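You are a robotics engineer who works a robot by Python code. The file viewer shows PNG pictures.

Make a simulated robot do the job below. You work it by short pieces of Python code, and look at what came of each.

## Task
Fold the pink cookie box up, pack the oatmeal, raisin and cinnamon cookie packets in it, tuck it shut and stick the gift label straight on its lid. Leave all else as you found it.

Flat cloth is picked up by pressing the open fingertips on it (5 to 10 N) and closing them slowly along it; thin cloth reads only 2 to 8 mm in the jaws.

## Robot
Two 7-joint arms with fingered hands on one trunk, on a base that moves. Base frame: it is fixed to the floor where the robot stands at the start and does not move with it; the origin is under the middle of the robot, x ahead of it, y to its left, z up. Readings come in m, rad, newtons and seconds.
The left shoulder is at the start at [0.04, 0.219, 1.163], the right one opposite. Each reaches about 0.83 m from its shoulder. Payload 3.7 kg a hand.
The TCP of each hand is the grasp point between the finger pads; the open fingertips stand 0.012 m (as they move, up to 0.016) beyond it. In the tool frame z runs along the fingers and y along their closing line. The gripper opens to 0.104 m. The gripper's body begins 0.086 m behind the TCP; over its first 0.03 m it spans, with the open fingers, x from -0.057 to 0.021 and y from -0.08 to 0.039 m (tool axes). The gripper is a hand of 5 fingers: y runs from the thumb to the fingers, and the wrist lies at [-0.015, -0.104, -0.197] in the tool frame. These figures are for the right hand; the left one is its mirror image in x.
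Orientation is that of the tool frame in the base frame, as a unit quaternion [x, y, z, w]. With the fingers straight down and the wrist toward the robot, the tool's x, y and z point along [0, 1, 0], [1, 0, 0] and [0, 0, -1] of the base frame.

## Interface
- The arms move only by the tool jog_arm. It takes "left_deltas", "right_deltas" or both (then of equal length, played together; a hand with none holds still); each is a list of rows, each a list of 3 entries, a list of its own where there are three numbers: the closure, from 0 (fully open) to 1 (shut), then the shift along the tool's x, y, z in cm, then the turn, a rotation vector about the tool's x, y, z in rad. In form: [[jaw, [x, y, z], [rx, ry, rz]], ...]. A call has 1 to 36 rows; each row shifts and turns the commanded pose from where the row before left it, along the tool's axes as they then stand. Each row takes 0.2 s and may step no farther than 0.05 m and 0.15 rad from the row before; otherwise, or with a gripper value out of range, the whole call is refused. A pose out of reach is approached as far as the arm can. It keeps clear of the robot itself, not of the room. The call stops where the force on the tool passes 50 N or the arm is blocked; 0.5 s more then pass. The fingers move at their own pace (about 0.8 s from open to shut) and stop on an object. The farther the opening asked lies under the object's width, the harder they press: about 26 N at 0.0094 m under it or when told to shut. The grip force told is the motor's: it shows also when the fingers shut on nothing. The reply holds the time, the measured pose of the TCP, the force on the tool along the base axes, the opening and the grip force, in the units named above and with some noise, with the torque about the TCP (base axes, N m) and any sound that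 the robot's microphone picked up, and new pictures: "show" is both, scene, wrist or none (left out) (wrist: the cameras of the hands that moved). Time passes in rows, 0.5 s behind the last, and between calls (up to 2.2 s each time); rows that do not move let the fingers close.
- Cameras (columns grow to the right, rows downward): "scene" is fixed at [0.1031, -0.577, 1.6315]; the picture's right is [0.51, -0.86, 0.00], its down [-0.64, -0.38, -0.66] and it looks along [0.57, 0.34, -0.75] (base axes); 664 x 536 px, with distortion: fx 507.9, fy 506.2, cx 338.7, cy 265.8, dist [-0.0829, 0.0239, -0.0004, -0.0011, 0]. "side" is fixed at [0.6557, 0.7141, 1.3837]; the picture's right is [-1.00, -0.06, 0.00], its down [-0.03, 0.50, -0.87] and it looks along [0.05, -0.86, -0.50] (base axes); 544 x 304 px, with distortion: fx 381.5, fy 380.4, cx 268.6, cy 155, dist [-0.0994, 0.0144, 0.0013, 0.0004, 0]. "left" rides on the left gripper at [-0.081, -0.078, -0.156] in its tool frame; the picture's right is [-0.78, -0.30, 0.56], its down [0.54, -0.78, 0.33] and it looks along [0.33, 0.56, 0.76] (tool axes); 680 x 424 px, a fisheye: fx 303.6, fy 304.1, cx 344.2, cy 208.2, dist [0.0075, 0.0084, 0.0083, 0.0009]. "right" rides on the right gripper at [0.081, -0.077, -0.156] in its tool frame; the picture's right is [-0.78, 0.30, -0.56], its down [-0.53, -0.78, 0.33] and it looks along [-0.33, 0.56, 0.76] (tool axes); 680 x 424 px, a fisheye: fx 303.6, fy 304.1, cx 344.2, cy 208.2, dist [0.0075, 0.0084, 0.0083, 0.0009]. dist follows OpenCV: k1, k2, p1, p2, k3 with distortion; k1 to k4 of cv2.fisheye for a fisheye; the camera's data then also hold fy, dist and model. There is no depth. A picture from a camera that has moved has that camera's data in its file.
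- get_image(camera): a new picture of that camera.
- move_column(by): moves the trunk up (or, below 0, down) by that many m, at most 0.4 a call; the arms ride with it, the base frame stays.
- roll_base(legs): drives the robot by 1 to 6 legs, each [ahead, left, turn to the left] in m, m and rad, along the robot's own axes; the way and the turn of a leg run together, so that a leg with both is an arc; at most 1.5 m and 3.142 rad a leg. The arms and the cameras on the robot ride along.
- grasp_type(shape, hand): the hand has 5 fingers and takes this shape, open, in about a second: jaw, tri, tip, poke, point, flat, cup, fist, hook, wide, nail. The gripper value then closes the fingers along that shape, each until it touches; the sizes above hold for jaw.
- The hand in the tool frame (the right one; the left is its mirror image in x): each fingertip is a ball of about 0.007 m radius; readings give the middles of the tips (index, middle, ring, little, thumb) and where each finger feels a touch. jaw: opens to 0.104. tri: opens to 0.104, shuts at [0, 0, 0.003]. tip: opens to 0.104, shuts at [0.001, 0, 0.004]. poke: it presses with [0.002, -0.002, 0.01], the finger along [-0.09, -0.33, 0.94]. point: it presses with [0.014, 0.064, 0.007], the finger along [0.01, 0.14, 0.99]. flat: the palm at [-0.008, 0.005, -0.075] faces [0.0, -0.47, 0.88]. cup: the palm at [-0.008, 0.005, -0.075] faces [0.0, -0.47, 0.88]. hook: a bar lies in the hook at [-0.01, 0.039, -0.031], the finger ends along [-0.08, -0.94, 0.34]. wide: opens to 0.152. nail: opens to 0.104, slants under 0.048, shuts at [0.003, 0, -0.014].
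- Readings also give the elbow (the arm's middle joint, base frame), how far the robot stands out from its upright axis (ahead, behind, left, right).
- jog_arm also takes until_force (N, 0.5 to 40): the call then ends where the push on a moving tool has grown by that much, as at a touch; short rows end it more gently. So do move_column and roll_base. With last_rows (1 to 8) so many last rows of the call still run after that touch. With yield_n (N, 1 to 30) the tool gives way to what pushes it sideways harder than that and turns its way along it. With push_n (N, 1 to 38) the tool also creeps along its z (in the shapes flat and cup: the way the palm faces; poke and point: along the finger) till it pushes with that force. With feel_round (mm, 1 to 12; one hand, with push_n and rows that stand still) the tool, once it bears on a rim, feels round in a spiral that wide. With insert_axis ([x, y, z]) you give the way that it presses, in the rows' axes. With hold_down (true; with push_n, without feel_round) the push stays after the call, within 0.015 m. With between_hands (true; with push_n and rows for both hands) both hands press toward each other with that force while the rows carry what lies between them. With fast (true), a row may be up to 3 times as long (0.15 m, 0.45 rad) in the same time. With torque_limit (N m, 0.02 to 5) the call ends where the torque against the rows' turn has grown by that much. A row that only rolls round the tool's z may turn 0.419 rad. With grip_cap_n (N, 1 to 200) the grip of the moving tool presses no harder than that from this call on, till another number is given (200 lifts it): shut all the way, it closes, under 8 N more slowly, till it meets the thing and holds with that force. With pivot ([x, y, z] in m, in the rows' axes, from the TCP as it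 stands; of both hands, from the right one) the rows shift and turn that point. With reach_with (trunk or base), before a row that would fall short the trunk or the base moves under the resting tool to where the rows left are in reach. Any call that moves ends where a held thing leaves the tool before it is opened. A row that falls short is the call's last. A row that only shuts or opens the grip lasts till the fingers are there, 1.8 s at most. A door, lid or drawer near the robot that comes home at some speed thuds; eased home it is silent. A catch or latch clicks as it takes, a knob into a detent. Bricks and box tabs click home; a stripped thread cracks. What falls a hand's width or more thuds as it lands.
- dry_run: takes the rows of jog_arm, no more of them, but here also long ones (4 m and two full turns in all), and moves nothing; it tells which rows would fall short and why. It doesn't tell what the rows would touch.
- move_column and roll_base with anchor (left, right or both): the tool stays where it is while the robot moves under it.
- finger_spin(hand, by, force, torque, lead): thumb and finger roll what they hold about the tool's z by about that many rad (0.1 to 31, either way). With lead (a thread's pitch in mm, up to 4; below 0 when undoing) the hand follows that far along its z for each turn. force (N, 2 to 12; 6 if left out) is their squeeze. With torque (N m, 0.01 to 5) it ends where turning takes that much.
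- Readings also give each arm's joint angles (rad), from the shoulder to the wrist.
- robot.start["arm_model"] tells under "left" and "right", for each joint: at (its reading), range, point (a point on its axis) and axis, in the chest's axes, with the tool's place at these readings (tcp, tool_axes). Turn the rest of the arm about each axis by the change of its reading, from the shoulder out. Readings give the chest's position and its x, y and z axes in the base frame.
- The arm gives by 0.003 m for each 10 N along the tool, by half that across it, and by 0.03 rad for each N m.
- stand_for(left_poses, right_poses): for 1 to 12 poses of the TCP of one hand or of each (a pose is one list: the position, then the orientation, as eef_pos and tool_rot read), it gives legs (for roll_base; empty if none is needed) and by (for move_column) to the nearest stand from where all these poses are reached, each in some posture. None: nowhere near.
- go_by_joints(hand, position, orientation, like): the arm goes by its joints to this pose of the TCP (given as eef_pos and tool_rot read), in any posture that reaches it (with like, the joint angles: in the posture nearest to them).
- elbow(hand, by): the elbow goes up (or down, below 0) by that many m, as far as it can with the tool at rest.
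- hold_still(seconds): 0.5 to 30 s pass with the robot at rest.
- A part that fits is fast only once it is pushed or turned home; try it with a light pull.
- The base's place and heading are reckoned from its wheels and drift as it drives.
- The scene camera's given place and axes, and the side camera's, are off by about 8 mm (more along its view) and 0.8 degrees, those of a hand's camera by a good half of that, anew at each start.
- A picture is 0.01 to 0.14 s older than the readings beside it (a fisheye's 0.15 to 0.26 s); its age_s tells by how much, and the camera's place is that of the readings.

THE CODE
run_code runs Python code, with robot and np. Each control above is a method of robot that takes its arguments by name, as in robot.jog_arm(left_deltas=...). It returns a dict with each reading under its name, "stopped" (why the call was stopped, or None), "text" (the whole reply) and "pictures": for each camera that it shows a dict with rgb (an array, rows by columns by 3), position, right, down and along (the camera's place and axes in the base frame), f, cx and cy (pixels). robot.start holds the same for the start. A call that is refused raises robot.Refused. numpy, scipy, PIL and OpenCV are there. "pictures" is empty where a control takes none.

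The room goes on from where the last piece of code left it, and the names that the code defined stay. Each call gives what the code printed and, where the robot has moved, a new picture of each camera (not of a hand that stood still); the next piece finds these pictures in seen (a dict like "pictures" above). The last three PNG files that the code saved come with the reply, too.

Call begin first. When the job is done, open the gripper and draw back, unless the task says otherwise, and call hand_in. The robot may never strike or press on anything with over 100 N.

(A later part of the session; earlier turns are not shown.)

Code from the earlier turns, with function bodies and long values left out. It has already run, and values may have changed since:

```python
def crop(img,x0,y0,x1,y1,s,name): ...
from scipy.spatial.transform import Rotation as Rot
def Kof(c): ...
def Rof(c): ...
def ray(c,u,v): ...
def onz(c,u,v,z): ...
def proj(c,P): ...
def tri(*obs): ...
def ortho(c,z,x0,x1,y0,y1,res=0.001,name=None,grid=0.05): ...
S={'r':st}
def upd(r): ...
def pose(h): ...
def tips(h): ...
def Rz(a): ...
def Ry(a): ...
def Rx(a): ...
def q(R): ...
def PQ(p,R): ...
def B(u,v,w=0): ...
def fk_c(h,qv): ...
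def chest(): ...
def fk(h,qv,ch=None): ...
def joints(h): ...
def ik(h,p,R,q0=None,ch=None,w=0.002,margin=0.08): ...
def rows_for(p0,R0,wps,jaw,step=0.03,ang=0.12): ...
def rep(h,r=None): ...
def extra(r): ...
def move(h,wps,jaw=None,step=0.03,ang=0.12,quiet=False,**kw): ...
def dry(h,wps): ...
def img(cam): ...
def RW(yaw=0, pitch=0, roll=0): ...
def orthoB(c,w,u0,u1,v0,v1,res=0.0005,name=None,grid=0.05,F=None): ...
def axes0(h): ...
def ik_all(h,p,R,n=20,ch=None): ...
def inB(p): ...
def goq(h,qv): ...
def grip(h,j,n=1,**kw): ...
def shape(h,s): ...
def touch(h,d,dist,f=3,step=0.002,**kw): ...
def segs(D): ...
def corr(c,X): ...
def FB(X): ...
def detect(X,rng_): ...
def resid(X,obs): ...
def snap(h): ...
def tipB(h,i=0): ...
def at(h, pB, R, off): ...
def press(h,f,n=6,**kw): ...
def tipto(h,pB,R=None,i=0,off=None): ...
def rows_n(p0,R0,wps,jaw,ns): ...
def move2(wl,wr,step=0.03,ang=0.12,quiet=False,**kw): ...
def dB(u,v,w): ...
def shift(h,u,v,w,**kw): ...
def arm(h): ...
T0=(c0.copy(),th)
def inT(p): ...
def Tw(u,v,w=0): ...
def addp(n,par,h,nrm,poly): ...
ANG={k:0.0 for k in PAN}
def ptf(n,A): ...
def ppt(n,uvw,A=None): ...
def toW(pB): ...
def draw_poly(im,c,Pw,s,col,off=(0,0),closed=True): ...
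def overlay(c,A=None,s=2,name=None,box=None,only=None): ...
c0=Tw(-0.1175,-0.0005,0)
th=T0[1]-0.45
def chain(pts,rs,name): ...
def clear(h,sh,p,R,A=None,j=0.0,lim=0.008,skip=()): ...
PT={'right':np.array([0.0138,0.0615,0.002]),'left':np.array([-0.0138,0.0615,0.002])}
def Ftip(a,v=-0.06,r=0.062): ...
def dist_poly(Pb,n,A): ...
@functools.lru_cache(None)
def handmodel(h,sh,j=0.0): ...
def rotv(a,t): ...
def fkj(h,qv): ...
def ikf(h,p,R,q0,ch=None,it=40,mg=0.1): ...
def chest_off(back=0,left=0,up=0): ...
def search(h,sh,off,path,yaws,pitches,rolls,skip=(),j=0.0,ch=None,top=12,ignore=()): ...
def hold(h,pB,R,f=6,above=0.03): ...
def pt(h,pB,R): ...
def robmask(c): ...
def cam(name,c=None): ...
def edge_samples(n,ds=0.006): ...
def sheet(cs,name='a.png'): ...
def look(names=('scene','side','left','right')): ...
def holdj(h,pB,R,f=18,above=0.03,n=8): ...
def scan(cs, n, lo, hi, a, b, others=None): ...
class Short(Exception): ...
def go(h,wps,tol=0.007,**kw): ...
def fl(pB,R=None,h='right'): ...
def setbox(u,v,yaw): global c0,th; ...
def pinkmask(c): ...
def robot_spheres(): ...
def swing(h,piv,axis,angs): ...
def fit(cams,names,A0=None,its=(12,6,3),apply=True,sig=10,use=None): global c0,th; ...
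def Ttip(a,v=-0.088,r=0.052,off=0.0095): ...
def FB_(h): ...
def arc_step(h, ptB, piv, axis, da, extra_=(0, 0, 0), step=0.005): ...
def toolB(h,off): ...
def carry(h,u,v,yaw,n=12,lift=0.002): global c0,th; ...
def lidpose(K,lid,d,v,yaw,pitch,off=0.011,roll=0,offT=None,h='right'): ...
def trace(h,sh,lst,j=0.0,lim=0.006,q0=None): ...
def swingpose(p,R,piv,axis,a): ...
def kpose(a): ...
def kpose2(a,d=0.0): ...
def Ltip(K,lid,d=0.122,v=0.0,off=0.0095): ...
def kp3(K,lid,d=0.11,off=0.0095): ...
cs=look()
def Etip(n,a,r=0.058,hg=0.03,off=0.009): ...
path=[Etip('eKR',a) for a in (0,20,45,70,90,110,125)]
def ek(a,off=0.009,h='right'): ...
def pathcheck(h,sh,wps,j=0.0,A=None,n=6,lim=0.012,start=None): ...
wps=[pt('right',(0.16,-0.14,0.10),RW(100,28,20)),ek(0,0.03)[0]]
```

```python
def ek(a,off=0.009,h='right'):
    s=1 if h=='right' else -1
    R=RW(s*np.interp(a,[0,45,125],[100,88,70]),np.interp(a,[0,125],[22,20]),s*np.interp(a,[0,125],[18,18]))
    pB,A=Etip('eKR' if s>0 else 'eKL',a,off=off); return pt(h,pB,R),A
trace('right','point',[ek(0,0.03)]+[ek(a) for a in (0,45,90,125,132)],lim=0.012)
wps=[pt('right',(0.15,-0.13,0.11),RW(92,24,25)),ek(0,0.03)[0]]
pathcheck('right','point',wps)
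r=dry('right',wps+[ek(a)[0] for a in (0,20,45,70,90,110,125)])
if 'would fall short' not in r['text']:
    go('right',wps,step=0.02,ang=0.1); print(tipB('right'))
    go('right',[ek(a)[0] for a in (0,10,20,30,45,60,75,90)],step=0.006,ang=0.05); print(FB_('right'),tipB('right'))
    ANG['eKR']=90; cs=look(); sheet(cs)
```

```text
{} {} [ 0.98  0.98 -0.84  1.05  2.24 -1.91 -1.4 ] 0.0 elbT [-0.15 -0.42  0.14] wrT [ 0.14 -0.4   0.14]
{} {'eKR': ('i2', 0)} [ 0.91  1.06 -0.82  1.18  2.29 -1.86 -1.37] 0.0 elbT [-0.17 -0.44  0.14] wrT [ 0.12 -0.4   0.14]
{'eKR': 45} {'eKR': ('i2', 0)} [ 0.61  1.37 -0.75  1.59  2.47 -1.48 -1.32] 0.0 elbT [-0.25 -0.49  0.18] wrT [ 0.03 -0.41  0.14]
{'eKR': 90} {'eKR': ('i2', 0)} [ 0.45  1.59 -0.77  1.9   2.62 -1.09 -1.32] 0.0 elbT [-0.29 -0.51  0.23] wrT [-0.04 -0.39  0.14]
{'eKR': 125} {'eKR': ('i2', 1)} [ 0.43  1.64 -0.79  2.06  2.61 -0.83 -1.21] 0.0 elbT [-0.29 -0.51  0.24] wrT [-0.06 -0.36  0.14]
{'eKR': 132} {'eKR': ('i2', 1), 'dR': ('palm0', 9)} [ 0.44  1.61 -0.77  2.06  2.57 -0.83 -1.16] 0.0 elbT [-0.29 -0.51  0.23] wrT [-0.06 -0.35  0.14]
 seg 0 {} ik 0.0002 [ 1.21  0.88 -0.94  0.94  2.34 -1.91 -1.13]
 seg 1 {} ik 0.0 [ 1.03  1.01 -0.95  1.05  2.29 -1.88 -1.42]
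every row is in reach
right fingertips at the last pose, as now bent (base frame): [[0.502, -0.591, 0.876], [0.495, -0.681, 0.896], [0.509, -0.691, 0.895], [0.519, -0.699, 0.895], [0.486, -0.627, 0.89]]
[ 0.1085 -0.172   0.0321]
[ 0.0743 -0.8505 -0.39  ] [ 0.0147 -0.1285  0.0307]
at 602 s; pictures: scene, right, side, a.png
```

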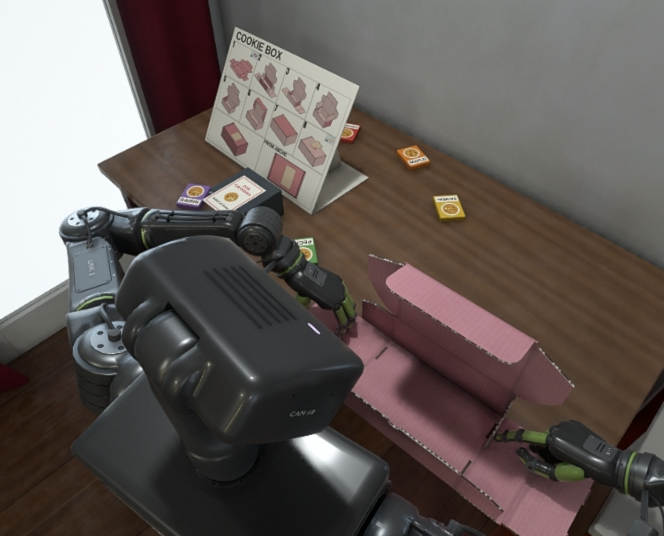

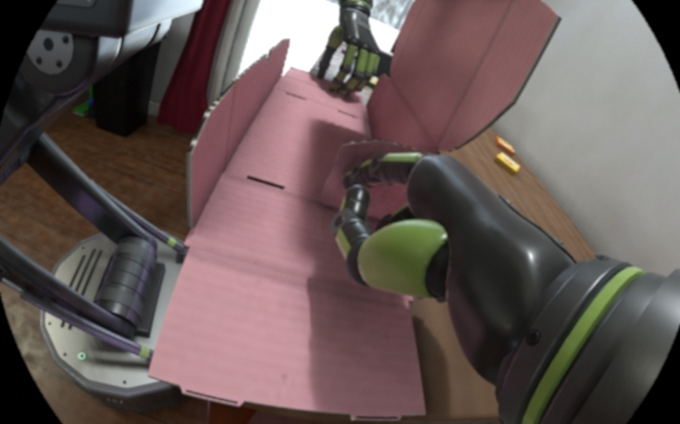

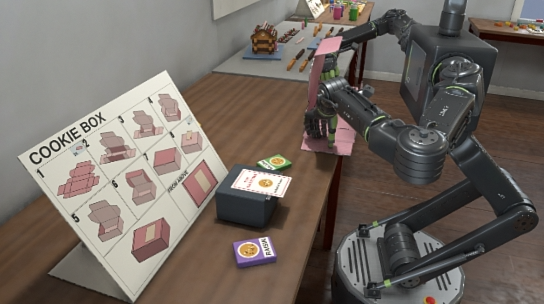

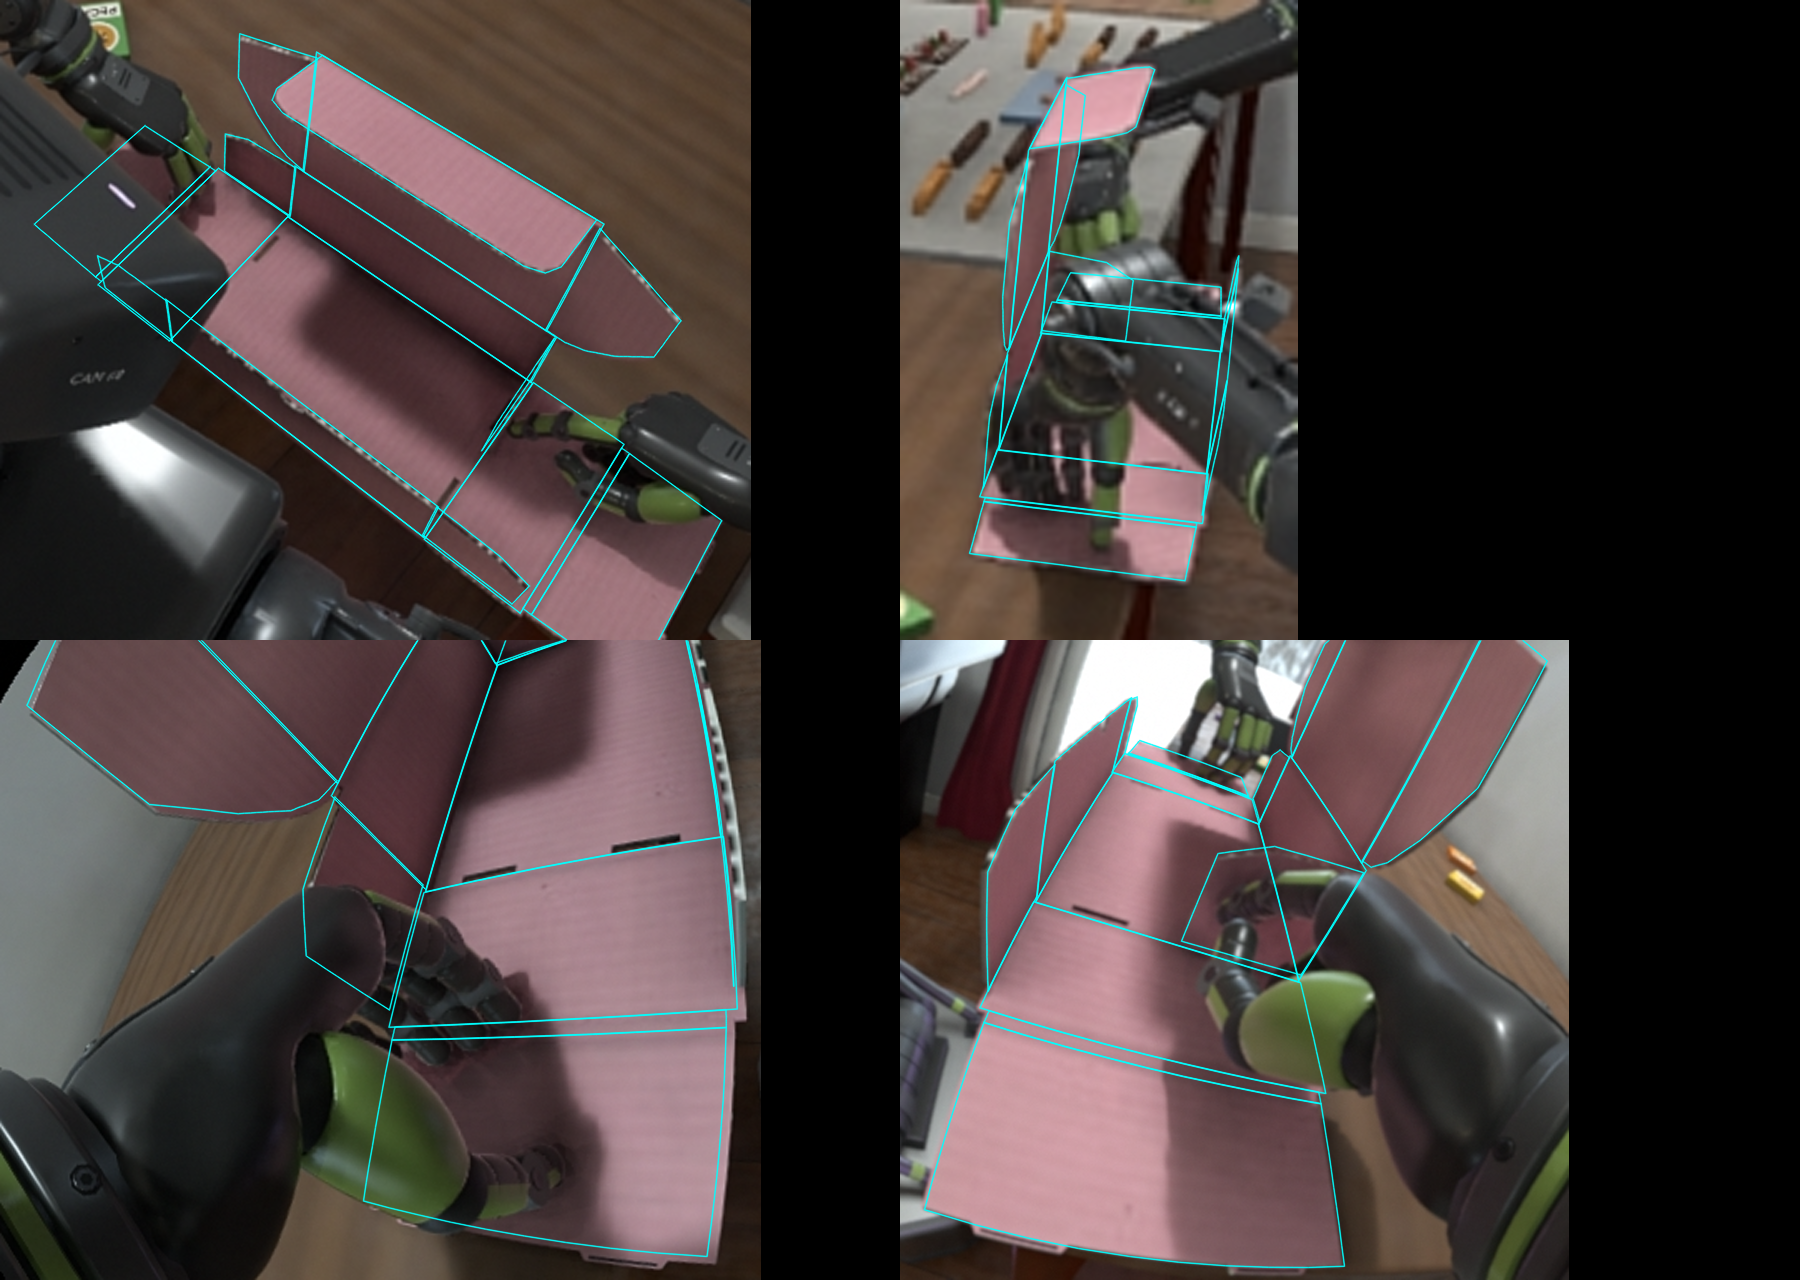

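```python
go('right',[ek(a)[0] for a in (100,110,117,123)],step=0.005,ang=0.05); print(FB_('right'),tipB('right'))
ANG['eKR']=122; cs=look(); sheet(cs,'b.png')
go('right',[ek(a)[0] for a in (110,95,85)]+[ek(80,0.035)[0]],step=0.01,ang=0.06)
ANG['eKR']=88; cs=look(); scan(cs,'eKR',70,110,(0.153,-0.117),(0.149,-0.166)); scan(cs,'eKR',70,110,(0.149,-0.166),(0.136,-0.19)); sheet(cs)
```

```text
[-0.1394 -0.9608  0.1   ] [ 0.0239 -0.0925  0.0317]
scan eKR [('scene', 86.0, 3.1, 0.4), ('side', 70.0, 0.0, 0.0), ('left', 70.0, 0.0, 0.0), ('right', 70.0, 0.0, 0.0)]
scan eKR [('scene', 87.0, 4.7, 0.0), ('side', 70.0, 0.0, 0.0), ('left', 70.0, 0.0, 0.0), ('right', 92.5, 0.3, 0.0)]
at 610 s; pictures: scene, right, side, b.png, a.png
```

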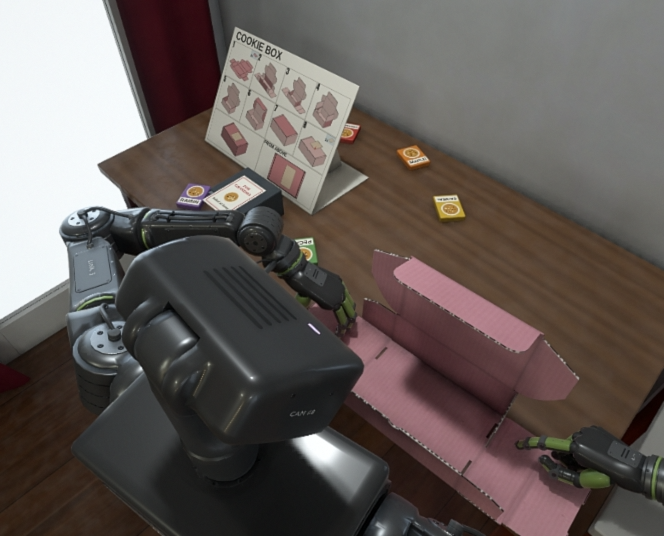

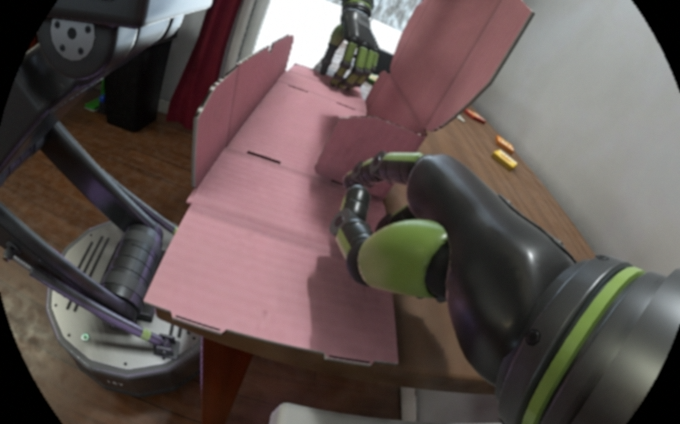

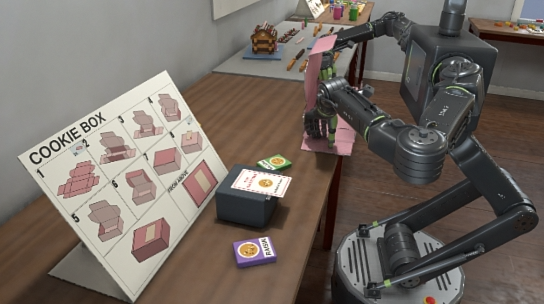

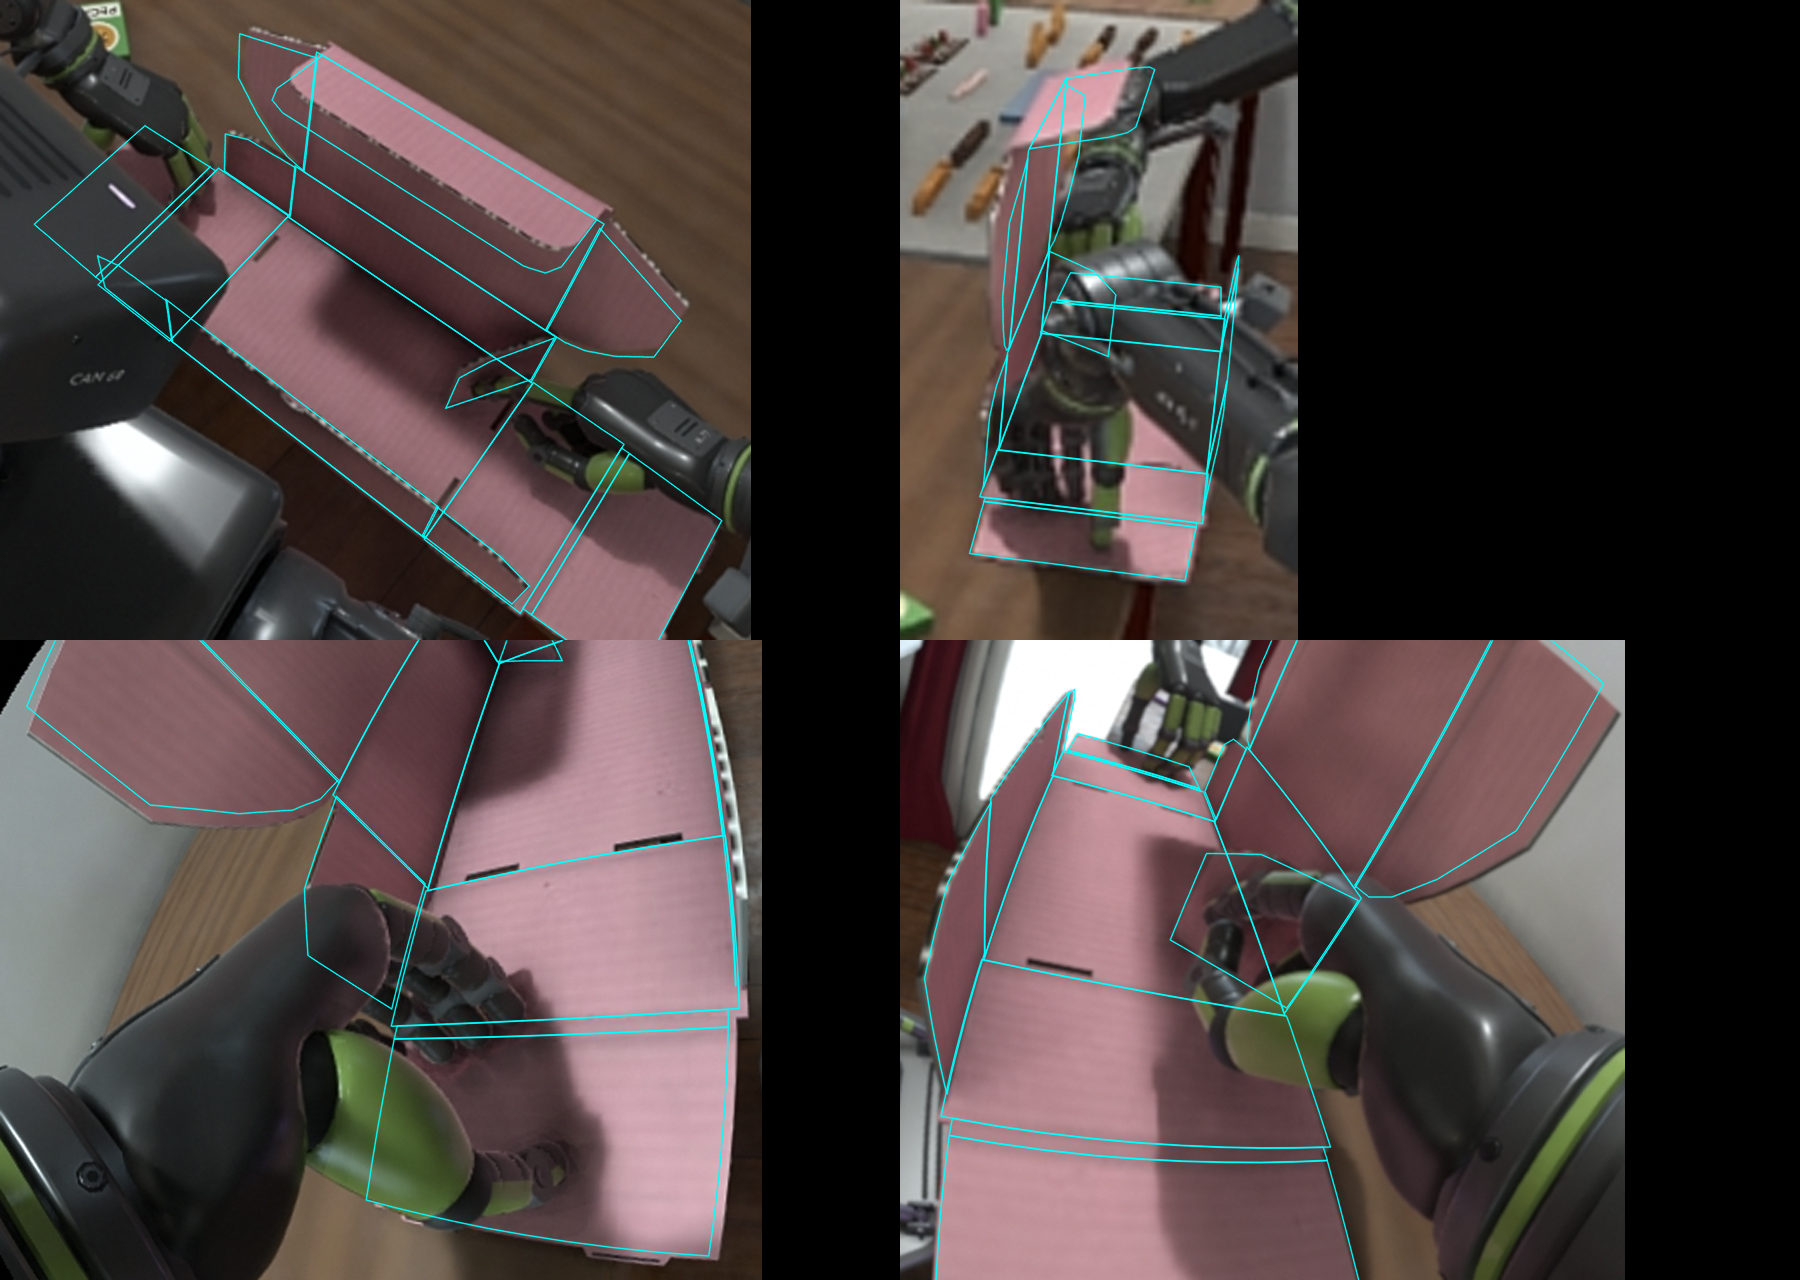

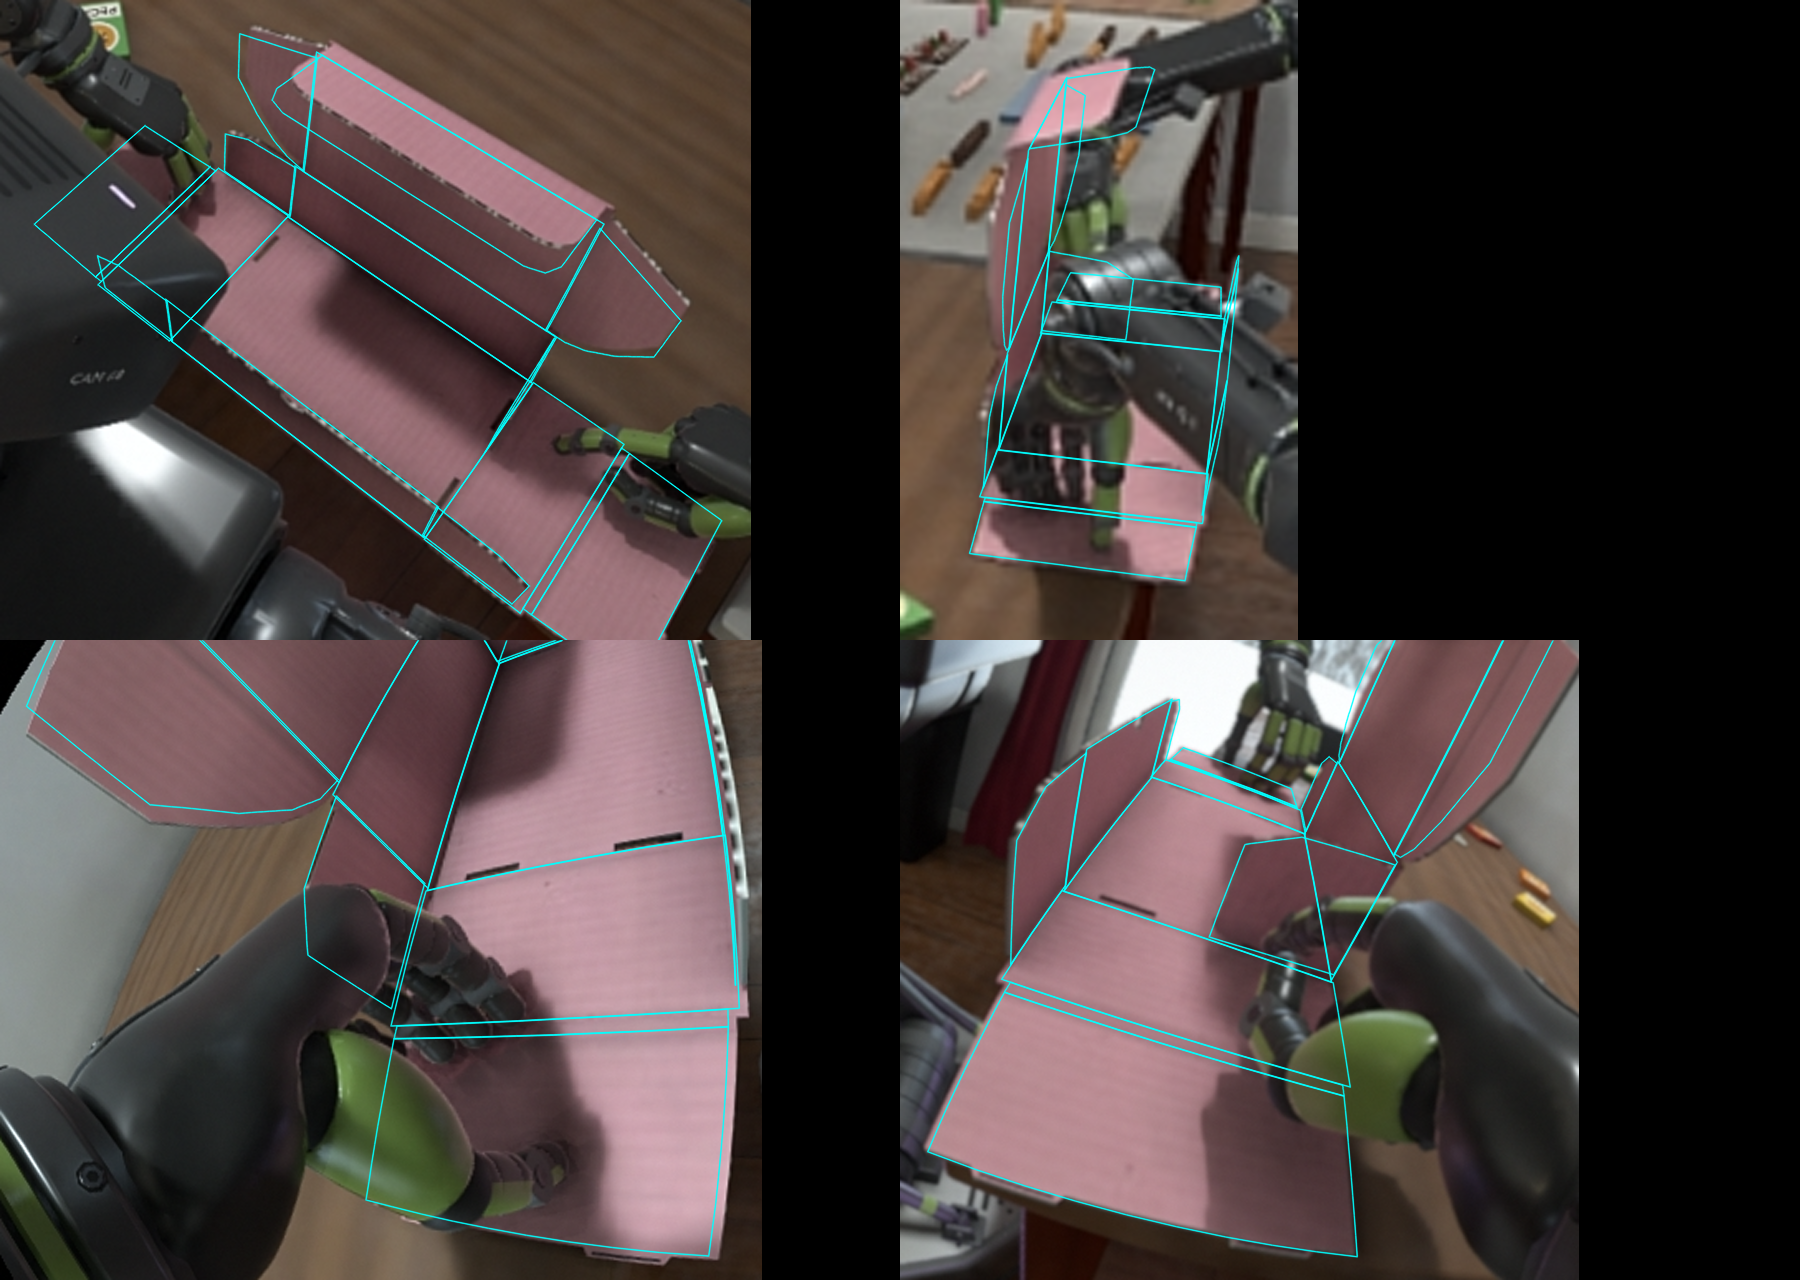

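```python
ANG.update(eKR=87,K=88,lid=0)
fit(cs[:2],['u','v','yaw','K','lid','dR'],apply=True)
Rp=RW(110,14,14)
wps=[pt('right',(0.06,-0.175,0.03),RW(95,18,16)),pt('right',(0.105,-0.15,0.025),Rp),pt('right',(0.10,-0.095,0.022),Rp)]
pathcheck('right','point',wps+[pt('right',(0.086,-0.095,0.022),Rp)])
r=dry('right',wps)
```

```text
fit u=-1.2(0.3) v=0.8(0.4) yaw=-0.1(0.1) K=87.5(0.6) lid=0.4(0.9) dR=9.4(1.0) n 397 med 0.45
box in table frame [-0.1172 -0.0324  0.    ] 3.23
 seg 0 {} ik 0.0001 [ 0.68  1.22 -0.63  1.46  2.29 -1.69 -1.27]
 seg 1 {} ik 0.0001 [ 1.08  0.93 -0.91  1.15  2.12 -1.91 -1.4 ]
 seg 2 {} ik 0.0002 [ 1.06  0.88 -0.92  1.27  2.12 -1.8  -1.29]
 seg 3 {'K': ('i2', -1)} ik 0.0001 [ 1.03  0.92 -0.91  1.35  2.14 -1.77 -1.26]
every row is in reach
right fingertips at the last pose, as now bent (base frame): [[0.575, -0.608, 0.868], [0.624, -0.68, 0.899], [0.641, -0.68, 0.899], [0.654, -0.679, 0.901], [0.584, -0.644, 0.886]]
at 610 s; pictures: scene, side
```

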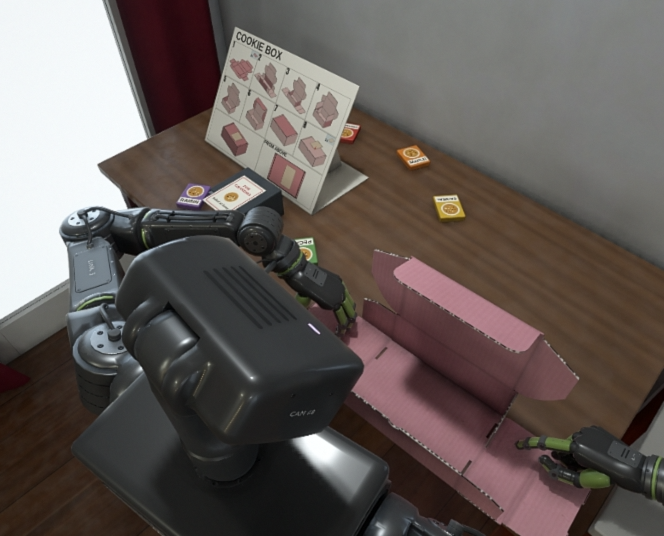

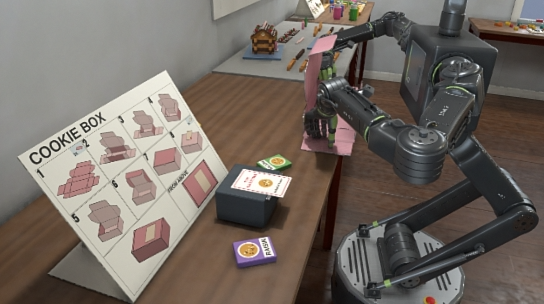

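```python
go('right',wps,step=0.015,ang=0.1)
press('left',6,n=10)
go('right',[pt('right',(0.086,-0.095,0.022),Rp),pt('right',(0.067,-0.095,0.022),Rp)],step=0.003); print(FB_('right'),tipB('right'))
go('right',[pt('right',(0.10,-0.11,0.025),Rp)],step=0.01)
press('left',22,n=10)
# expected: turn about the left hold
piv=B(0.0,0.228); c0=piv+Rz(-3)@(c0-piv); th-=3
cs=look(); fit(cs[:2],['u','v','yaw','K','lid'],apply=True); sheet(cs)
```

```text
> left_mean force: [-0.91, 0.03, 7.98]
   > left_still pressing with: 6
   > left_touch: [-, [0.0131, 0.0318, 0.0122], -, -, -]
   > right_mean force: [0.02, 0.03, -0.04]
   > left joints allow a turn about the tool's z of: [3.142, -2.618]
left p [ 0.5373 -0.2728  0.8564] F [-0.5, -0.4, 6.6] M [-0.17, -0.17, -0.03] gap 0.0477 gf 0.0 stop None
[ 0.4606 -0.5656 -0.41  ] [ 0.0664 -0.0957  0.0254]
   > left_mean force: [-0.59, 2.14, 20.2]
   > left_still pressing with: 22
   > left_touch: [-, [0.0132, 0.0281, 0.0114], -, -, [0.0059, -0.0342, 0.0118]]
   > right_mean force: [-0.04, 0.15, -0.05]
   > left joints allow a turn about the tool's z of: [3.142, -2.618]
left p [ 0.5371 -0.2733  0.8559] F [-2.2, 3.5, 21.3] M [0.05, -0.16, -0.07] gap 0.0454 gf 0.1 stop None
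fit u=-1.2(0.2) v=2.3(0.4) yaw=-0.5(0.1) K=88.1(0.5) lid=-0.3(0.8) n 330 med 0.32
box in table frame [-0.1304 -0.0304  0.    ] -0.24
at 624 s; pictures: scene, right, side, a.png
```

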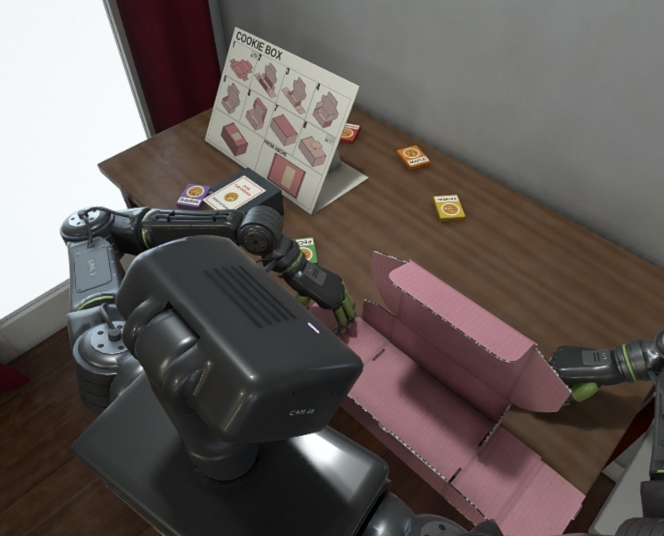

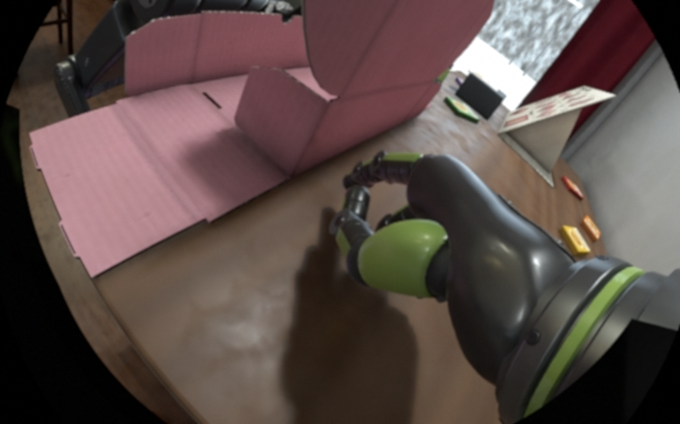

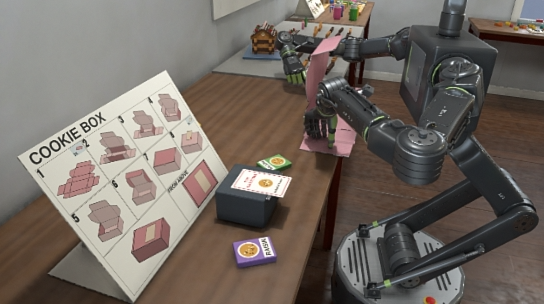

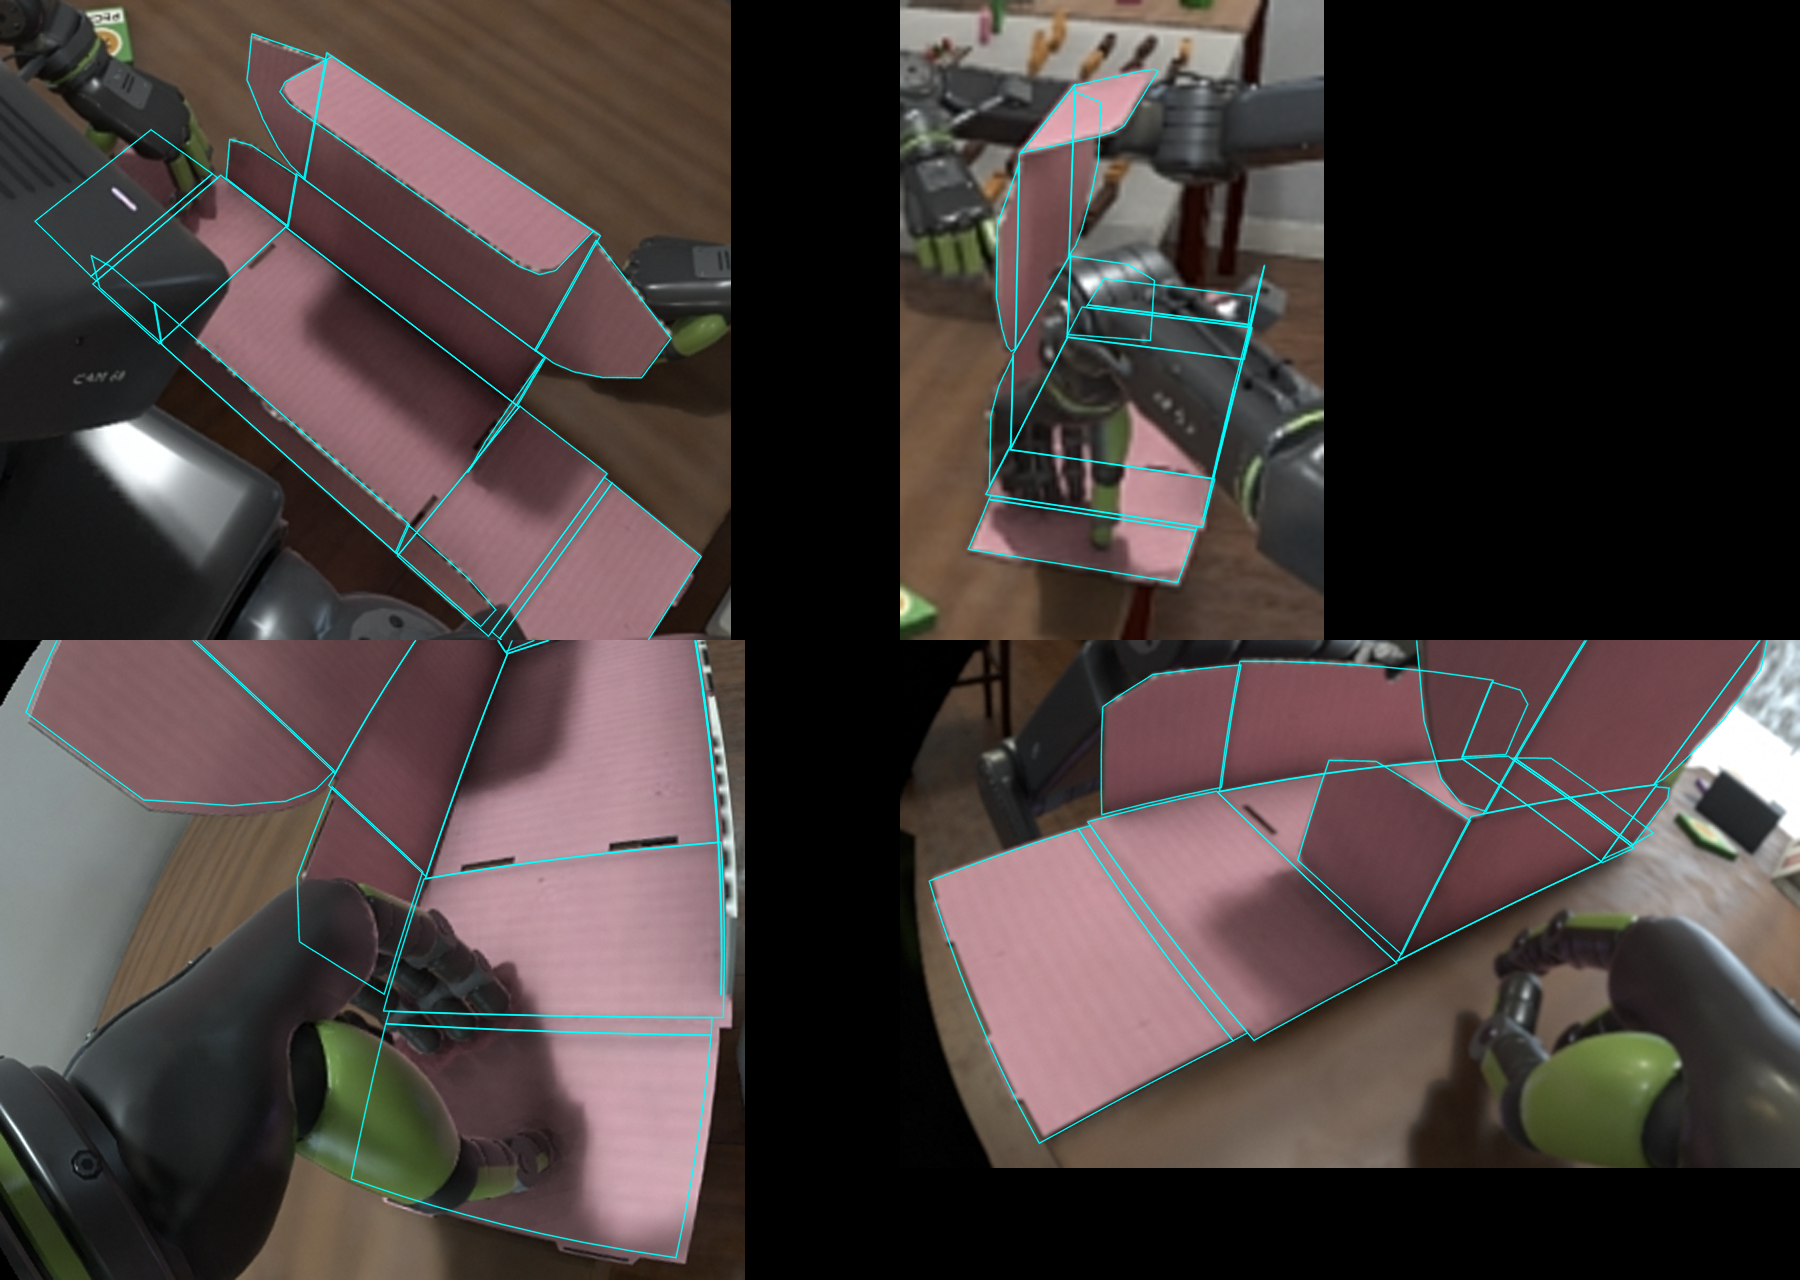

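```python
def baseT():
    x,y,h=S['r']['robot x, y, heading']; p=inT([x,y,0]); return p[0],p[1],np.degrees(h)-T0[1]
def chestT(u,v,yaw=0,dz=0):
    x,y,h=S['r']['robot x, y, heading']; cp,cR=chest(); Q0=Rz(np.degrees(h)); Q1=Rz(T0[1]+yaw)
    b1=Tw(u,v,0); b1[2]=0
    return b1+Q1@Q0.T@(cp-np.array([x,y,0]))+[0,0,dz], Q1@Q0.T@cR
def base_to(u,v,yaw=0,anchor=None,turn_first=True):
    x,y,h=S['r']['robot x, y, heading']; d=Tw(u,v,0)-np.array([x,y,0]); h1=np.radians(T0[1]+yaw); dh=float(h1-h); legs=[]
    if turn_first:
        l=Rz(np.degrees(h1)).T@d
        if abs(dh)>0.02: legs.append([0,0,dh])
        else: l=Rz(np.degrees(h)).T@d
        if np.hypot(l[0],l[1])>0.005: legs.append([float(l[0]),float(l[1]),0])
    else:
        l=Rz(np.degrees(h)).T@d
        if np.hypot(l[0],l[1])>0.005: legs.append([float(l[0]),float(l[1]),0])
        if abs(dh)>0.02: legs.append([0,0,dh])
    kw={'anchor':anchor} if anchor else {}
    r=upd(robot.roll_base(legs=legs,**kw)); extra(r); print('base',np.round(baseT(),3),r['stopped']); return r
print(baseT())
ch=chestT(-0.68,0,0)
print(ikf('left',*pose('left'),joints('left'),ch))
pathF=[(Ftip(a,-0.025),{**ANG,'F':a}) for a in (85,105,127)]
search('right','point',PT['right'],pathF,[10,25,40],[25,35,45],[-20,0,20],skip=('i2',),ch=ch,top=8)
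print('ear')
for aa in ((0,20,45),(45,70,90),(90,110,125)):
    search('right','point',PT['right'],[Etip('eFR',a) for a in aa],[30,45,60,75,90,105],[10,20,30],[-20,0,20],skip=('i2',),ch=ch,top=4); print()
pl,Rl=pose('left'); print(clear('left','jaw',pl,Rl,{**ANG,'F':124},j=0.55,lim=0.02))
```

```text
(np.float64(-0.4487422436797248), np.float64(0.0054568693124876656), np.float64(11.702040805961156))
(array([ 1.3208,  0.8092, -1.246 ,  1.3643,  1.8064, -1.1594, -0.5375]), 2.385644046716675e-05)
11 F:i1 (10, 45, -20) [ 0.64  0.44 -1.29  2.24 -0.7  -1.68  1.  ]
10 F:i1 (10, 35, -20) [ 0.65  0.37 -1.14  2.29 -0.5  -1.77  0.81]
9 F:i1 (10, 45, 20) [ 0.23  0.71 -0.69  2.27 -0.21 -0.67  1.13]
8 F:i1 (10, 25, -20) [ 0.45  0.1  -0.8   2.29 -0.51 -1.79  0.34]
7 F:i1 (40, 45, 0) [ 0.42  0.92 -0.76  2.17  0.27 -0.36  0.69]
6 F:i1 (25, 35, 20) [ 0.53  0.95 -0.81  2.2   0.53 -0.51  0.83]
6 F:i1 (40, 35, 0) [ 0.65  0.98 -0.88  2.21  0.52 -0.58  0.62]
5 F:i1 (40, 25, 0) [ 0.83  0.96 -0.93  2.21  0.77 -0.81  0.53]
ear
9 eFR:i1 (45, 30, -20) [ 0.58  1.38 -0.91  2.22  0.3  -0.36  0.71]
7 eFR:i1 (30, 30, 0) [ 0.56  1.38 -0.87  2.2   0.52 -0.36  0.81]
7 eFR:i1 (45, 20, -20) [ 0.73  1.34 -0.9   2.24  0.77 -0.62  0.3 ]
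7 eFR:i1 (60, 30, -20) [ 0.72  1.37 -1.    2.    1.99 -0.24 -1.02]

9 eFR:i1 (30, 30, 20) [ 0.65  1.2  -0.88  1.93  1.78 -0.34 -0.27]
9 eFR:i1 (45, 30, 20) [ 0.68  1.06 -0.76  1.65  2.18 -0.75 -0.8 ]
9 eFR:i1 (60, 30, 0) [ 0.75  1.08 -0.81  1.69  2.1  -0.73 -0.98]
9 eFR:i1 (90, 30, -20) [ 0.83  0.91 -0.75  1.4   2.21 -1.08 -1.55]

10 eFR:i1 (75, 30, 20) [ 1.    0.67 -0.84  1.03  2.22 -1.45 -1.14]
9 eFR:i1 (60, 30, 20) [ 0.82  0.86 -0.79  1.42  2.2  -1.07 -0.94]
8 eFR:i1 (60, 20, 20) [ 0.95  0.87 -0.87  1.44  2.06 -1.13 -0.73]
8 eKR:m0 (75, 20, 20) [ 1.09  0.68 -0.91  1.09  2.11 -1.46 -1.  ]

{'oL': ('m2', 3), 'sL': ('m2', 1), 'iL': ('m2', 1), 'table': ('m2', 2)}
at 624 s; pictures: none, as the robot has not moved
```

```python
wps=[pt('right',(0.10,-0.2,0.04),RW(100,18,15)),pt('right',(0.04,-0.24,0.10),RW(80,20,10))]
pathcheck('right','point',wps)
go('right',wps,step=0.025,ang=0.1)
print(ikf('right',*pose('right'),joints('right'),chestT(-0.68,0,0)))
base_to(-0.56,0.0,0,anchor='both')
wps=[pt('right',(-0.03,-0.24,0.11),RW(60,20,0))]
go('right',wps,step=0.025,ang=0.1)
base_to(-0.68,0.0,0,anchor='both'); rep('left'); arm('right')
cs=look(); fit(cs[:2],['u','v','yaw','K','lid'],apply=True); scan(cs,'F',78,95,(-.153,-.11),(-.153,.11))
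```

```text
seg 0 {} ik 0.0 [ 0.82  1.2  -0.71  1.31  2.28 -1.8  -1.34]
 seg 1 {} ik 0.0003 [ 0.87  1.87 -1.08  1.76  2.76 -1.34 -1.49]
(array([ 1.5114,  0.5022, -0.7565,  0.1349,  1.7617, -1.8573, -1.5643]), 0.020051366320328633)
   > left_still pressing with: 22
   > left_touch: [-, [0.0142, 0.03, 0.0111], -, -, [0.0047, -0.034, 0.0113]]
base [-0.557 -0.    -0.502] None
   > left_still pressing with: 22
   > left_touch: [-, [0.0142, 0.0291, 0.0117], -, -, [0.0068, -0.0351, 0.0121]]
base [-0.674 -0.003 -0.273] None
left p [ 0.5405 -0.2757  0.8549] F [-3.0, 2.7, 19.7] M [-0.12, -0.25, 0.04] gap 0.0464 gf 0.1 stop None
right q [ 0.862  1.169 -0.565  1.536  2.033 -1.211 -0.874] elbowB [-0.394 -0.481  0.158] wristB [-0.115 -0.447  0.244]
fit u=-0.2(0.2) v=0.8(0.3) yaw=0.1(0.1) K=87.4(0.4) lid=0.4(0.7) n 574 med 0.35
box in table frame [-0.1306 -0.0296  0.    ] -0.14
scan F [('scene', 86.0, 11.4, 0.0), ('side', 78.0, 0.0, 0.0), ('left', 90.0, 3.4, 0.1), ('right', 88.0, 16.1, 5.8)]
at 638 s; pictures: scene, right, left, side
```

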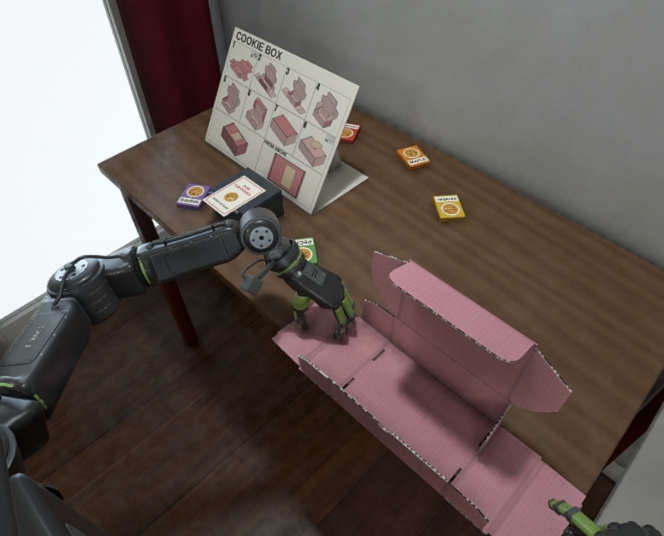

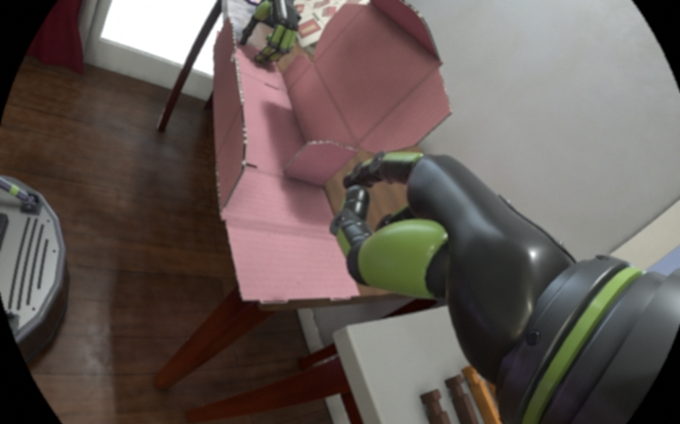

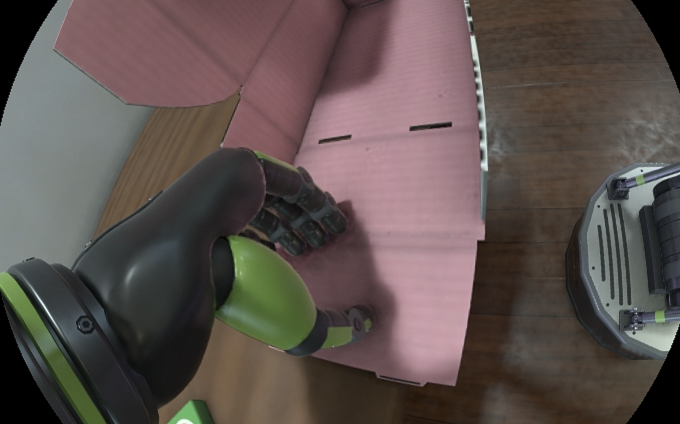

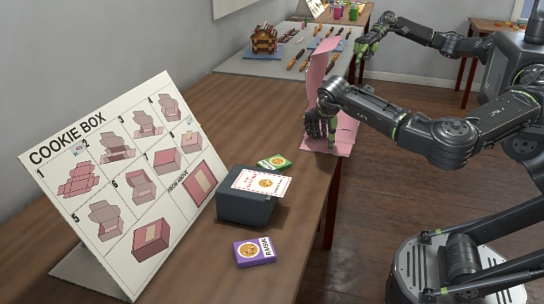

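```python
fit(cs[3:],['u','v'],apply=False); fit(cs[2:3],['u','v'],apply=False)
ANG['F']=86.5
RF_=RW(35,28,0)
wps=[pt('right',(-0.12,-0.18,0.11),RW(50,22,0)),pt('right',(-0.115,-0.04,0.07),RF_)]
pathcheck('right','point',wps)
trace('right','point',[(pt('right',Ftip(a,-0.03),RF_),{**ANG,'F':a}) for a in (86,105,126)],lim=0.01)
r=dry('right',wps+[pt('right',Ftip(a,-0.03),RF_) for a in (86,105,126)])
if 'would fall short' not in r['text']:
    go('right',wps,step=0.025,ang=0.1)
    go('right',[pt('right',Ftip(a,-0.03),RF_) for a in (84,95,105,115,121,126)],step=0.005); print(FB_('right'),tipB('right'))
    cs=look(); scan(cs,'F',110,130,(-.153,-.11),(-.153,.11))
    go('right',[pt('right',Ftip(a,-0.03),RF_) for a in (110,95,80,70)],step=0.01)
    cs=look(); fit(cs[:2],['u','v','yaw','K','lid'],apply=True); scan(cs,'F',78,98,(-.153,-.11),(-.153,.11))
```

```text
fit u=2.2(0.3) v=-3.3(0.6) n 294 med 0.27
fit u=5.3(0.2) v=0.4(0.8) n 138 med 0.48
 seg 0 {} ik 0.0001 [ 0.51  1.68 -0.57  2.18  2.17 -0.54 -0.66]
 seg 1 {} ik 0.0269 [ 0.43  0.95 -0.55  2.41  0.75 -0.91  0.47]
{} {'F': ('i2', 0)} [ 0.56  0.95 -0.75  2.41  0.54 -0.92  0.66] 0.006 elbT [-0.52 -0.47  0.07] wrT [-0.39 -0.22  0.16]
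{'F': 105} {'F': ('i2', 0)} [ 0.59  0.92 -0.75  2.37  0.54 -0.93  0.64] 0.0 elbT [-0.51 -0.47  0.07] wrT [-0.38 -0.22  0.16]
{'F': 126} {'F': ('i2', 0)} [ 0.62  0.89 -0.77  2.29  0.56 -0.89  0.6 ] 0.0 elbT [-0.51 -0.46  0.07] wrT [-0.36 -0.22  0.15]
right hand would fall short: row 7 (row 7: joint 4 at its end (1 is at the shoulder); short by 0.03 m and 0.052 rad; another posture of the arm reaches the last pose; with reach_with the robot looks for a place from which the rows are in reach)
right fingertips at the last pose, as now bent (base frame): [[0.427, -0.508, 0.903], [0.354, -0.561, 0.921], [0.356, -0.577, 0.924], [0.357, -0.589, 0.928], [0.388, -0.518, 0.912]]
at 638 s; pictures: scene, side
```

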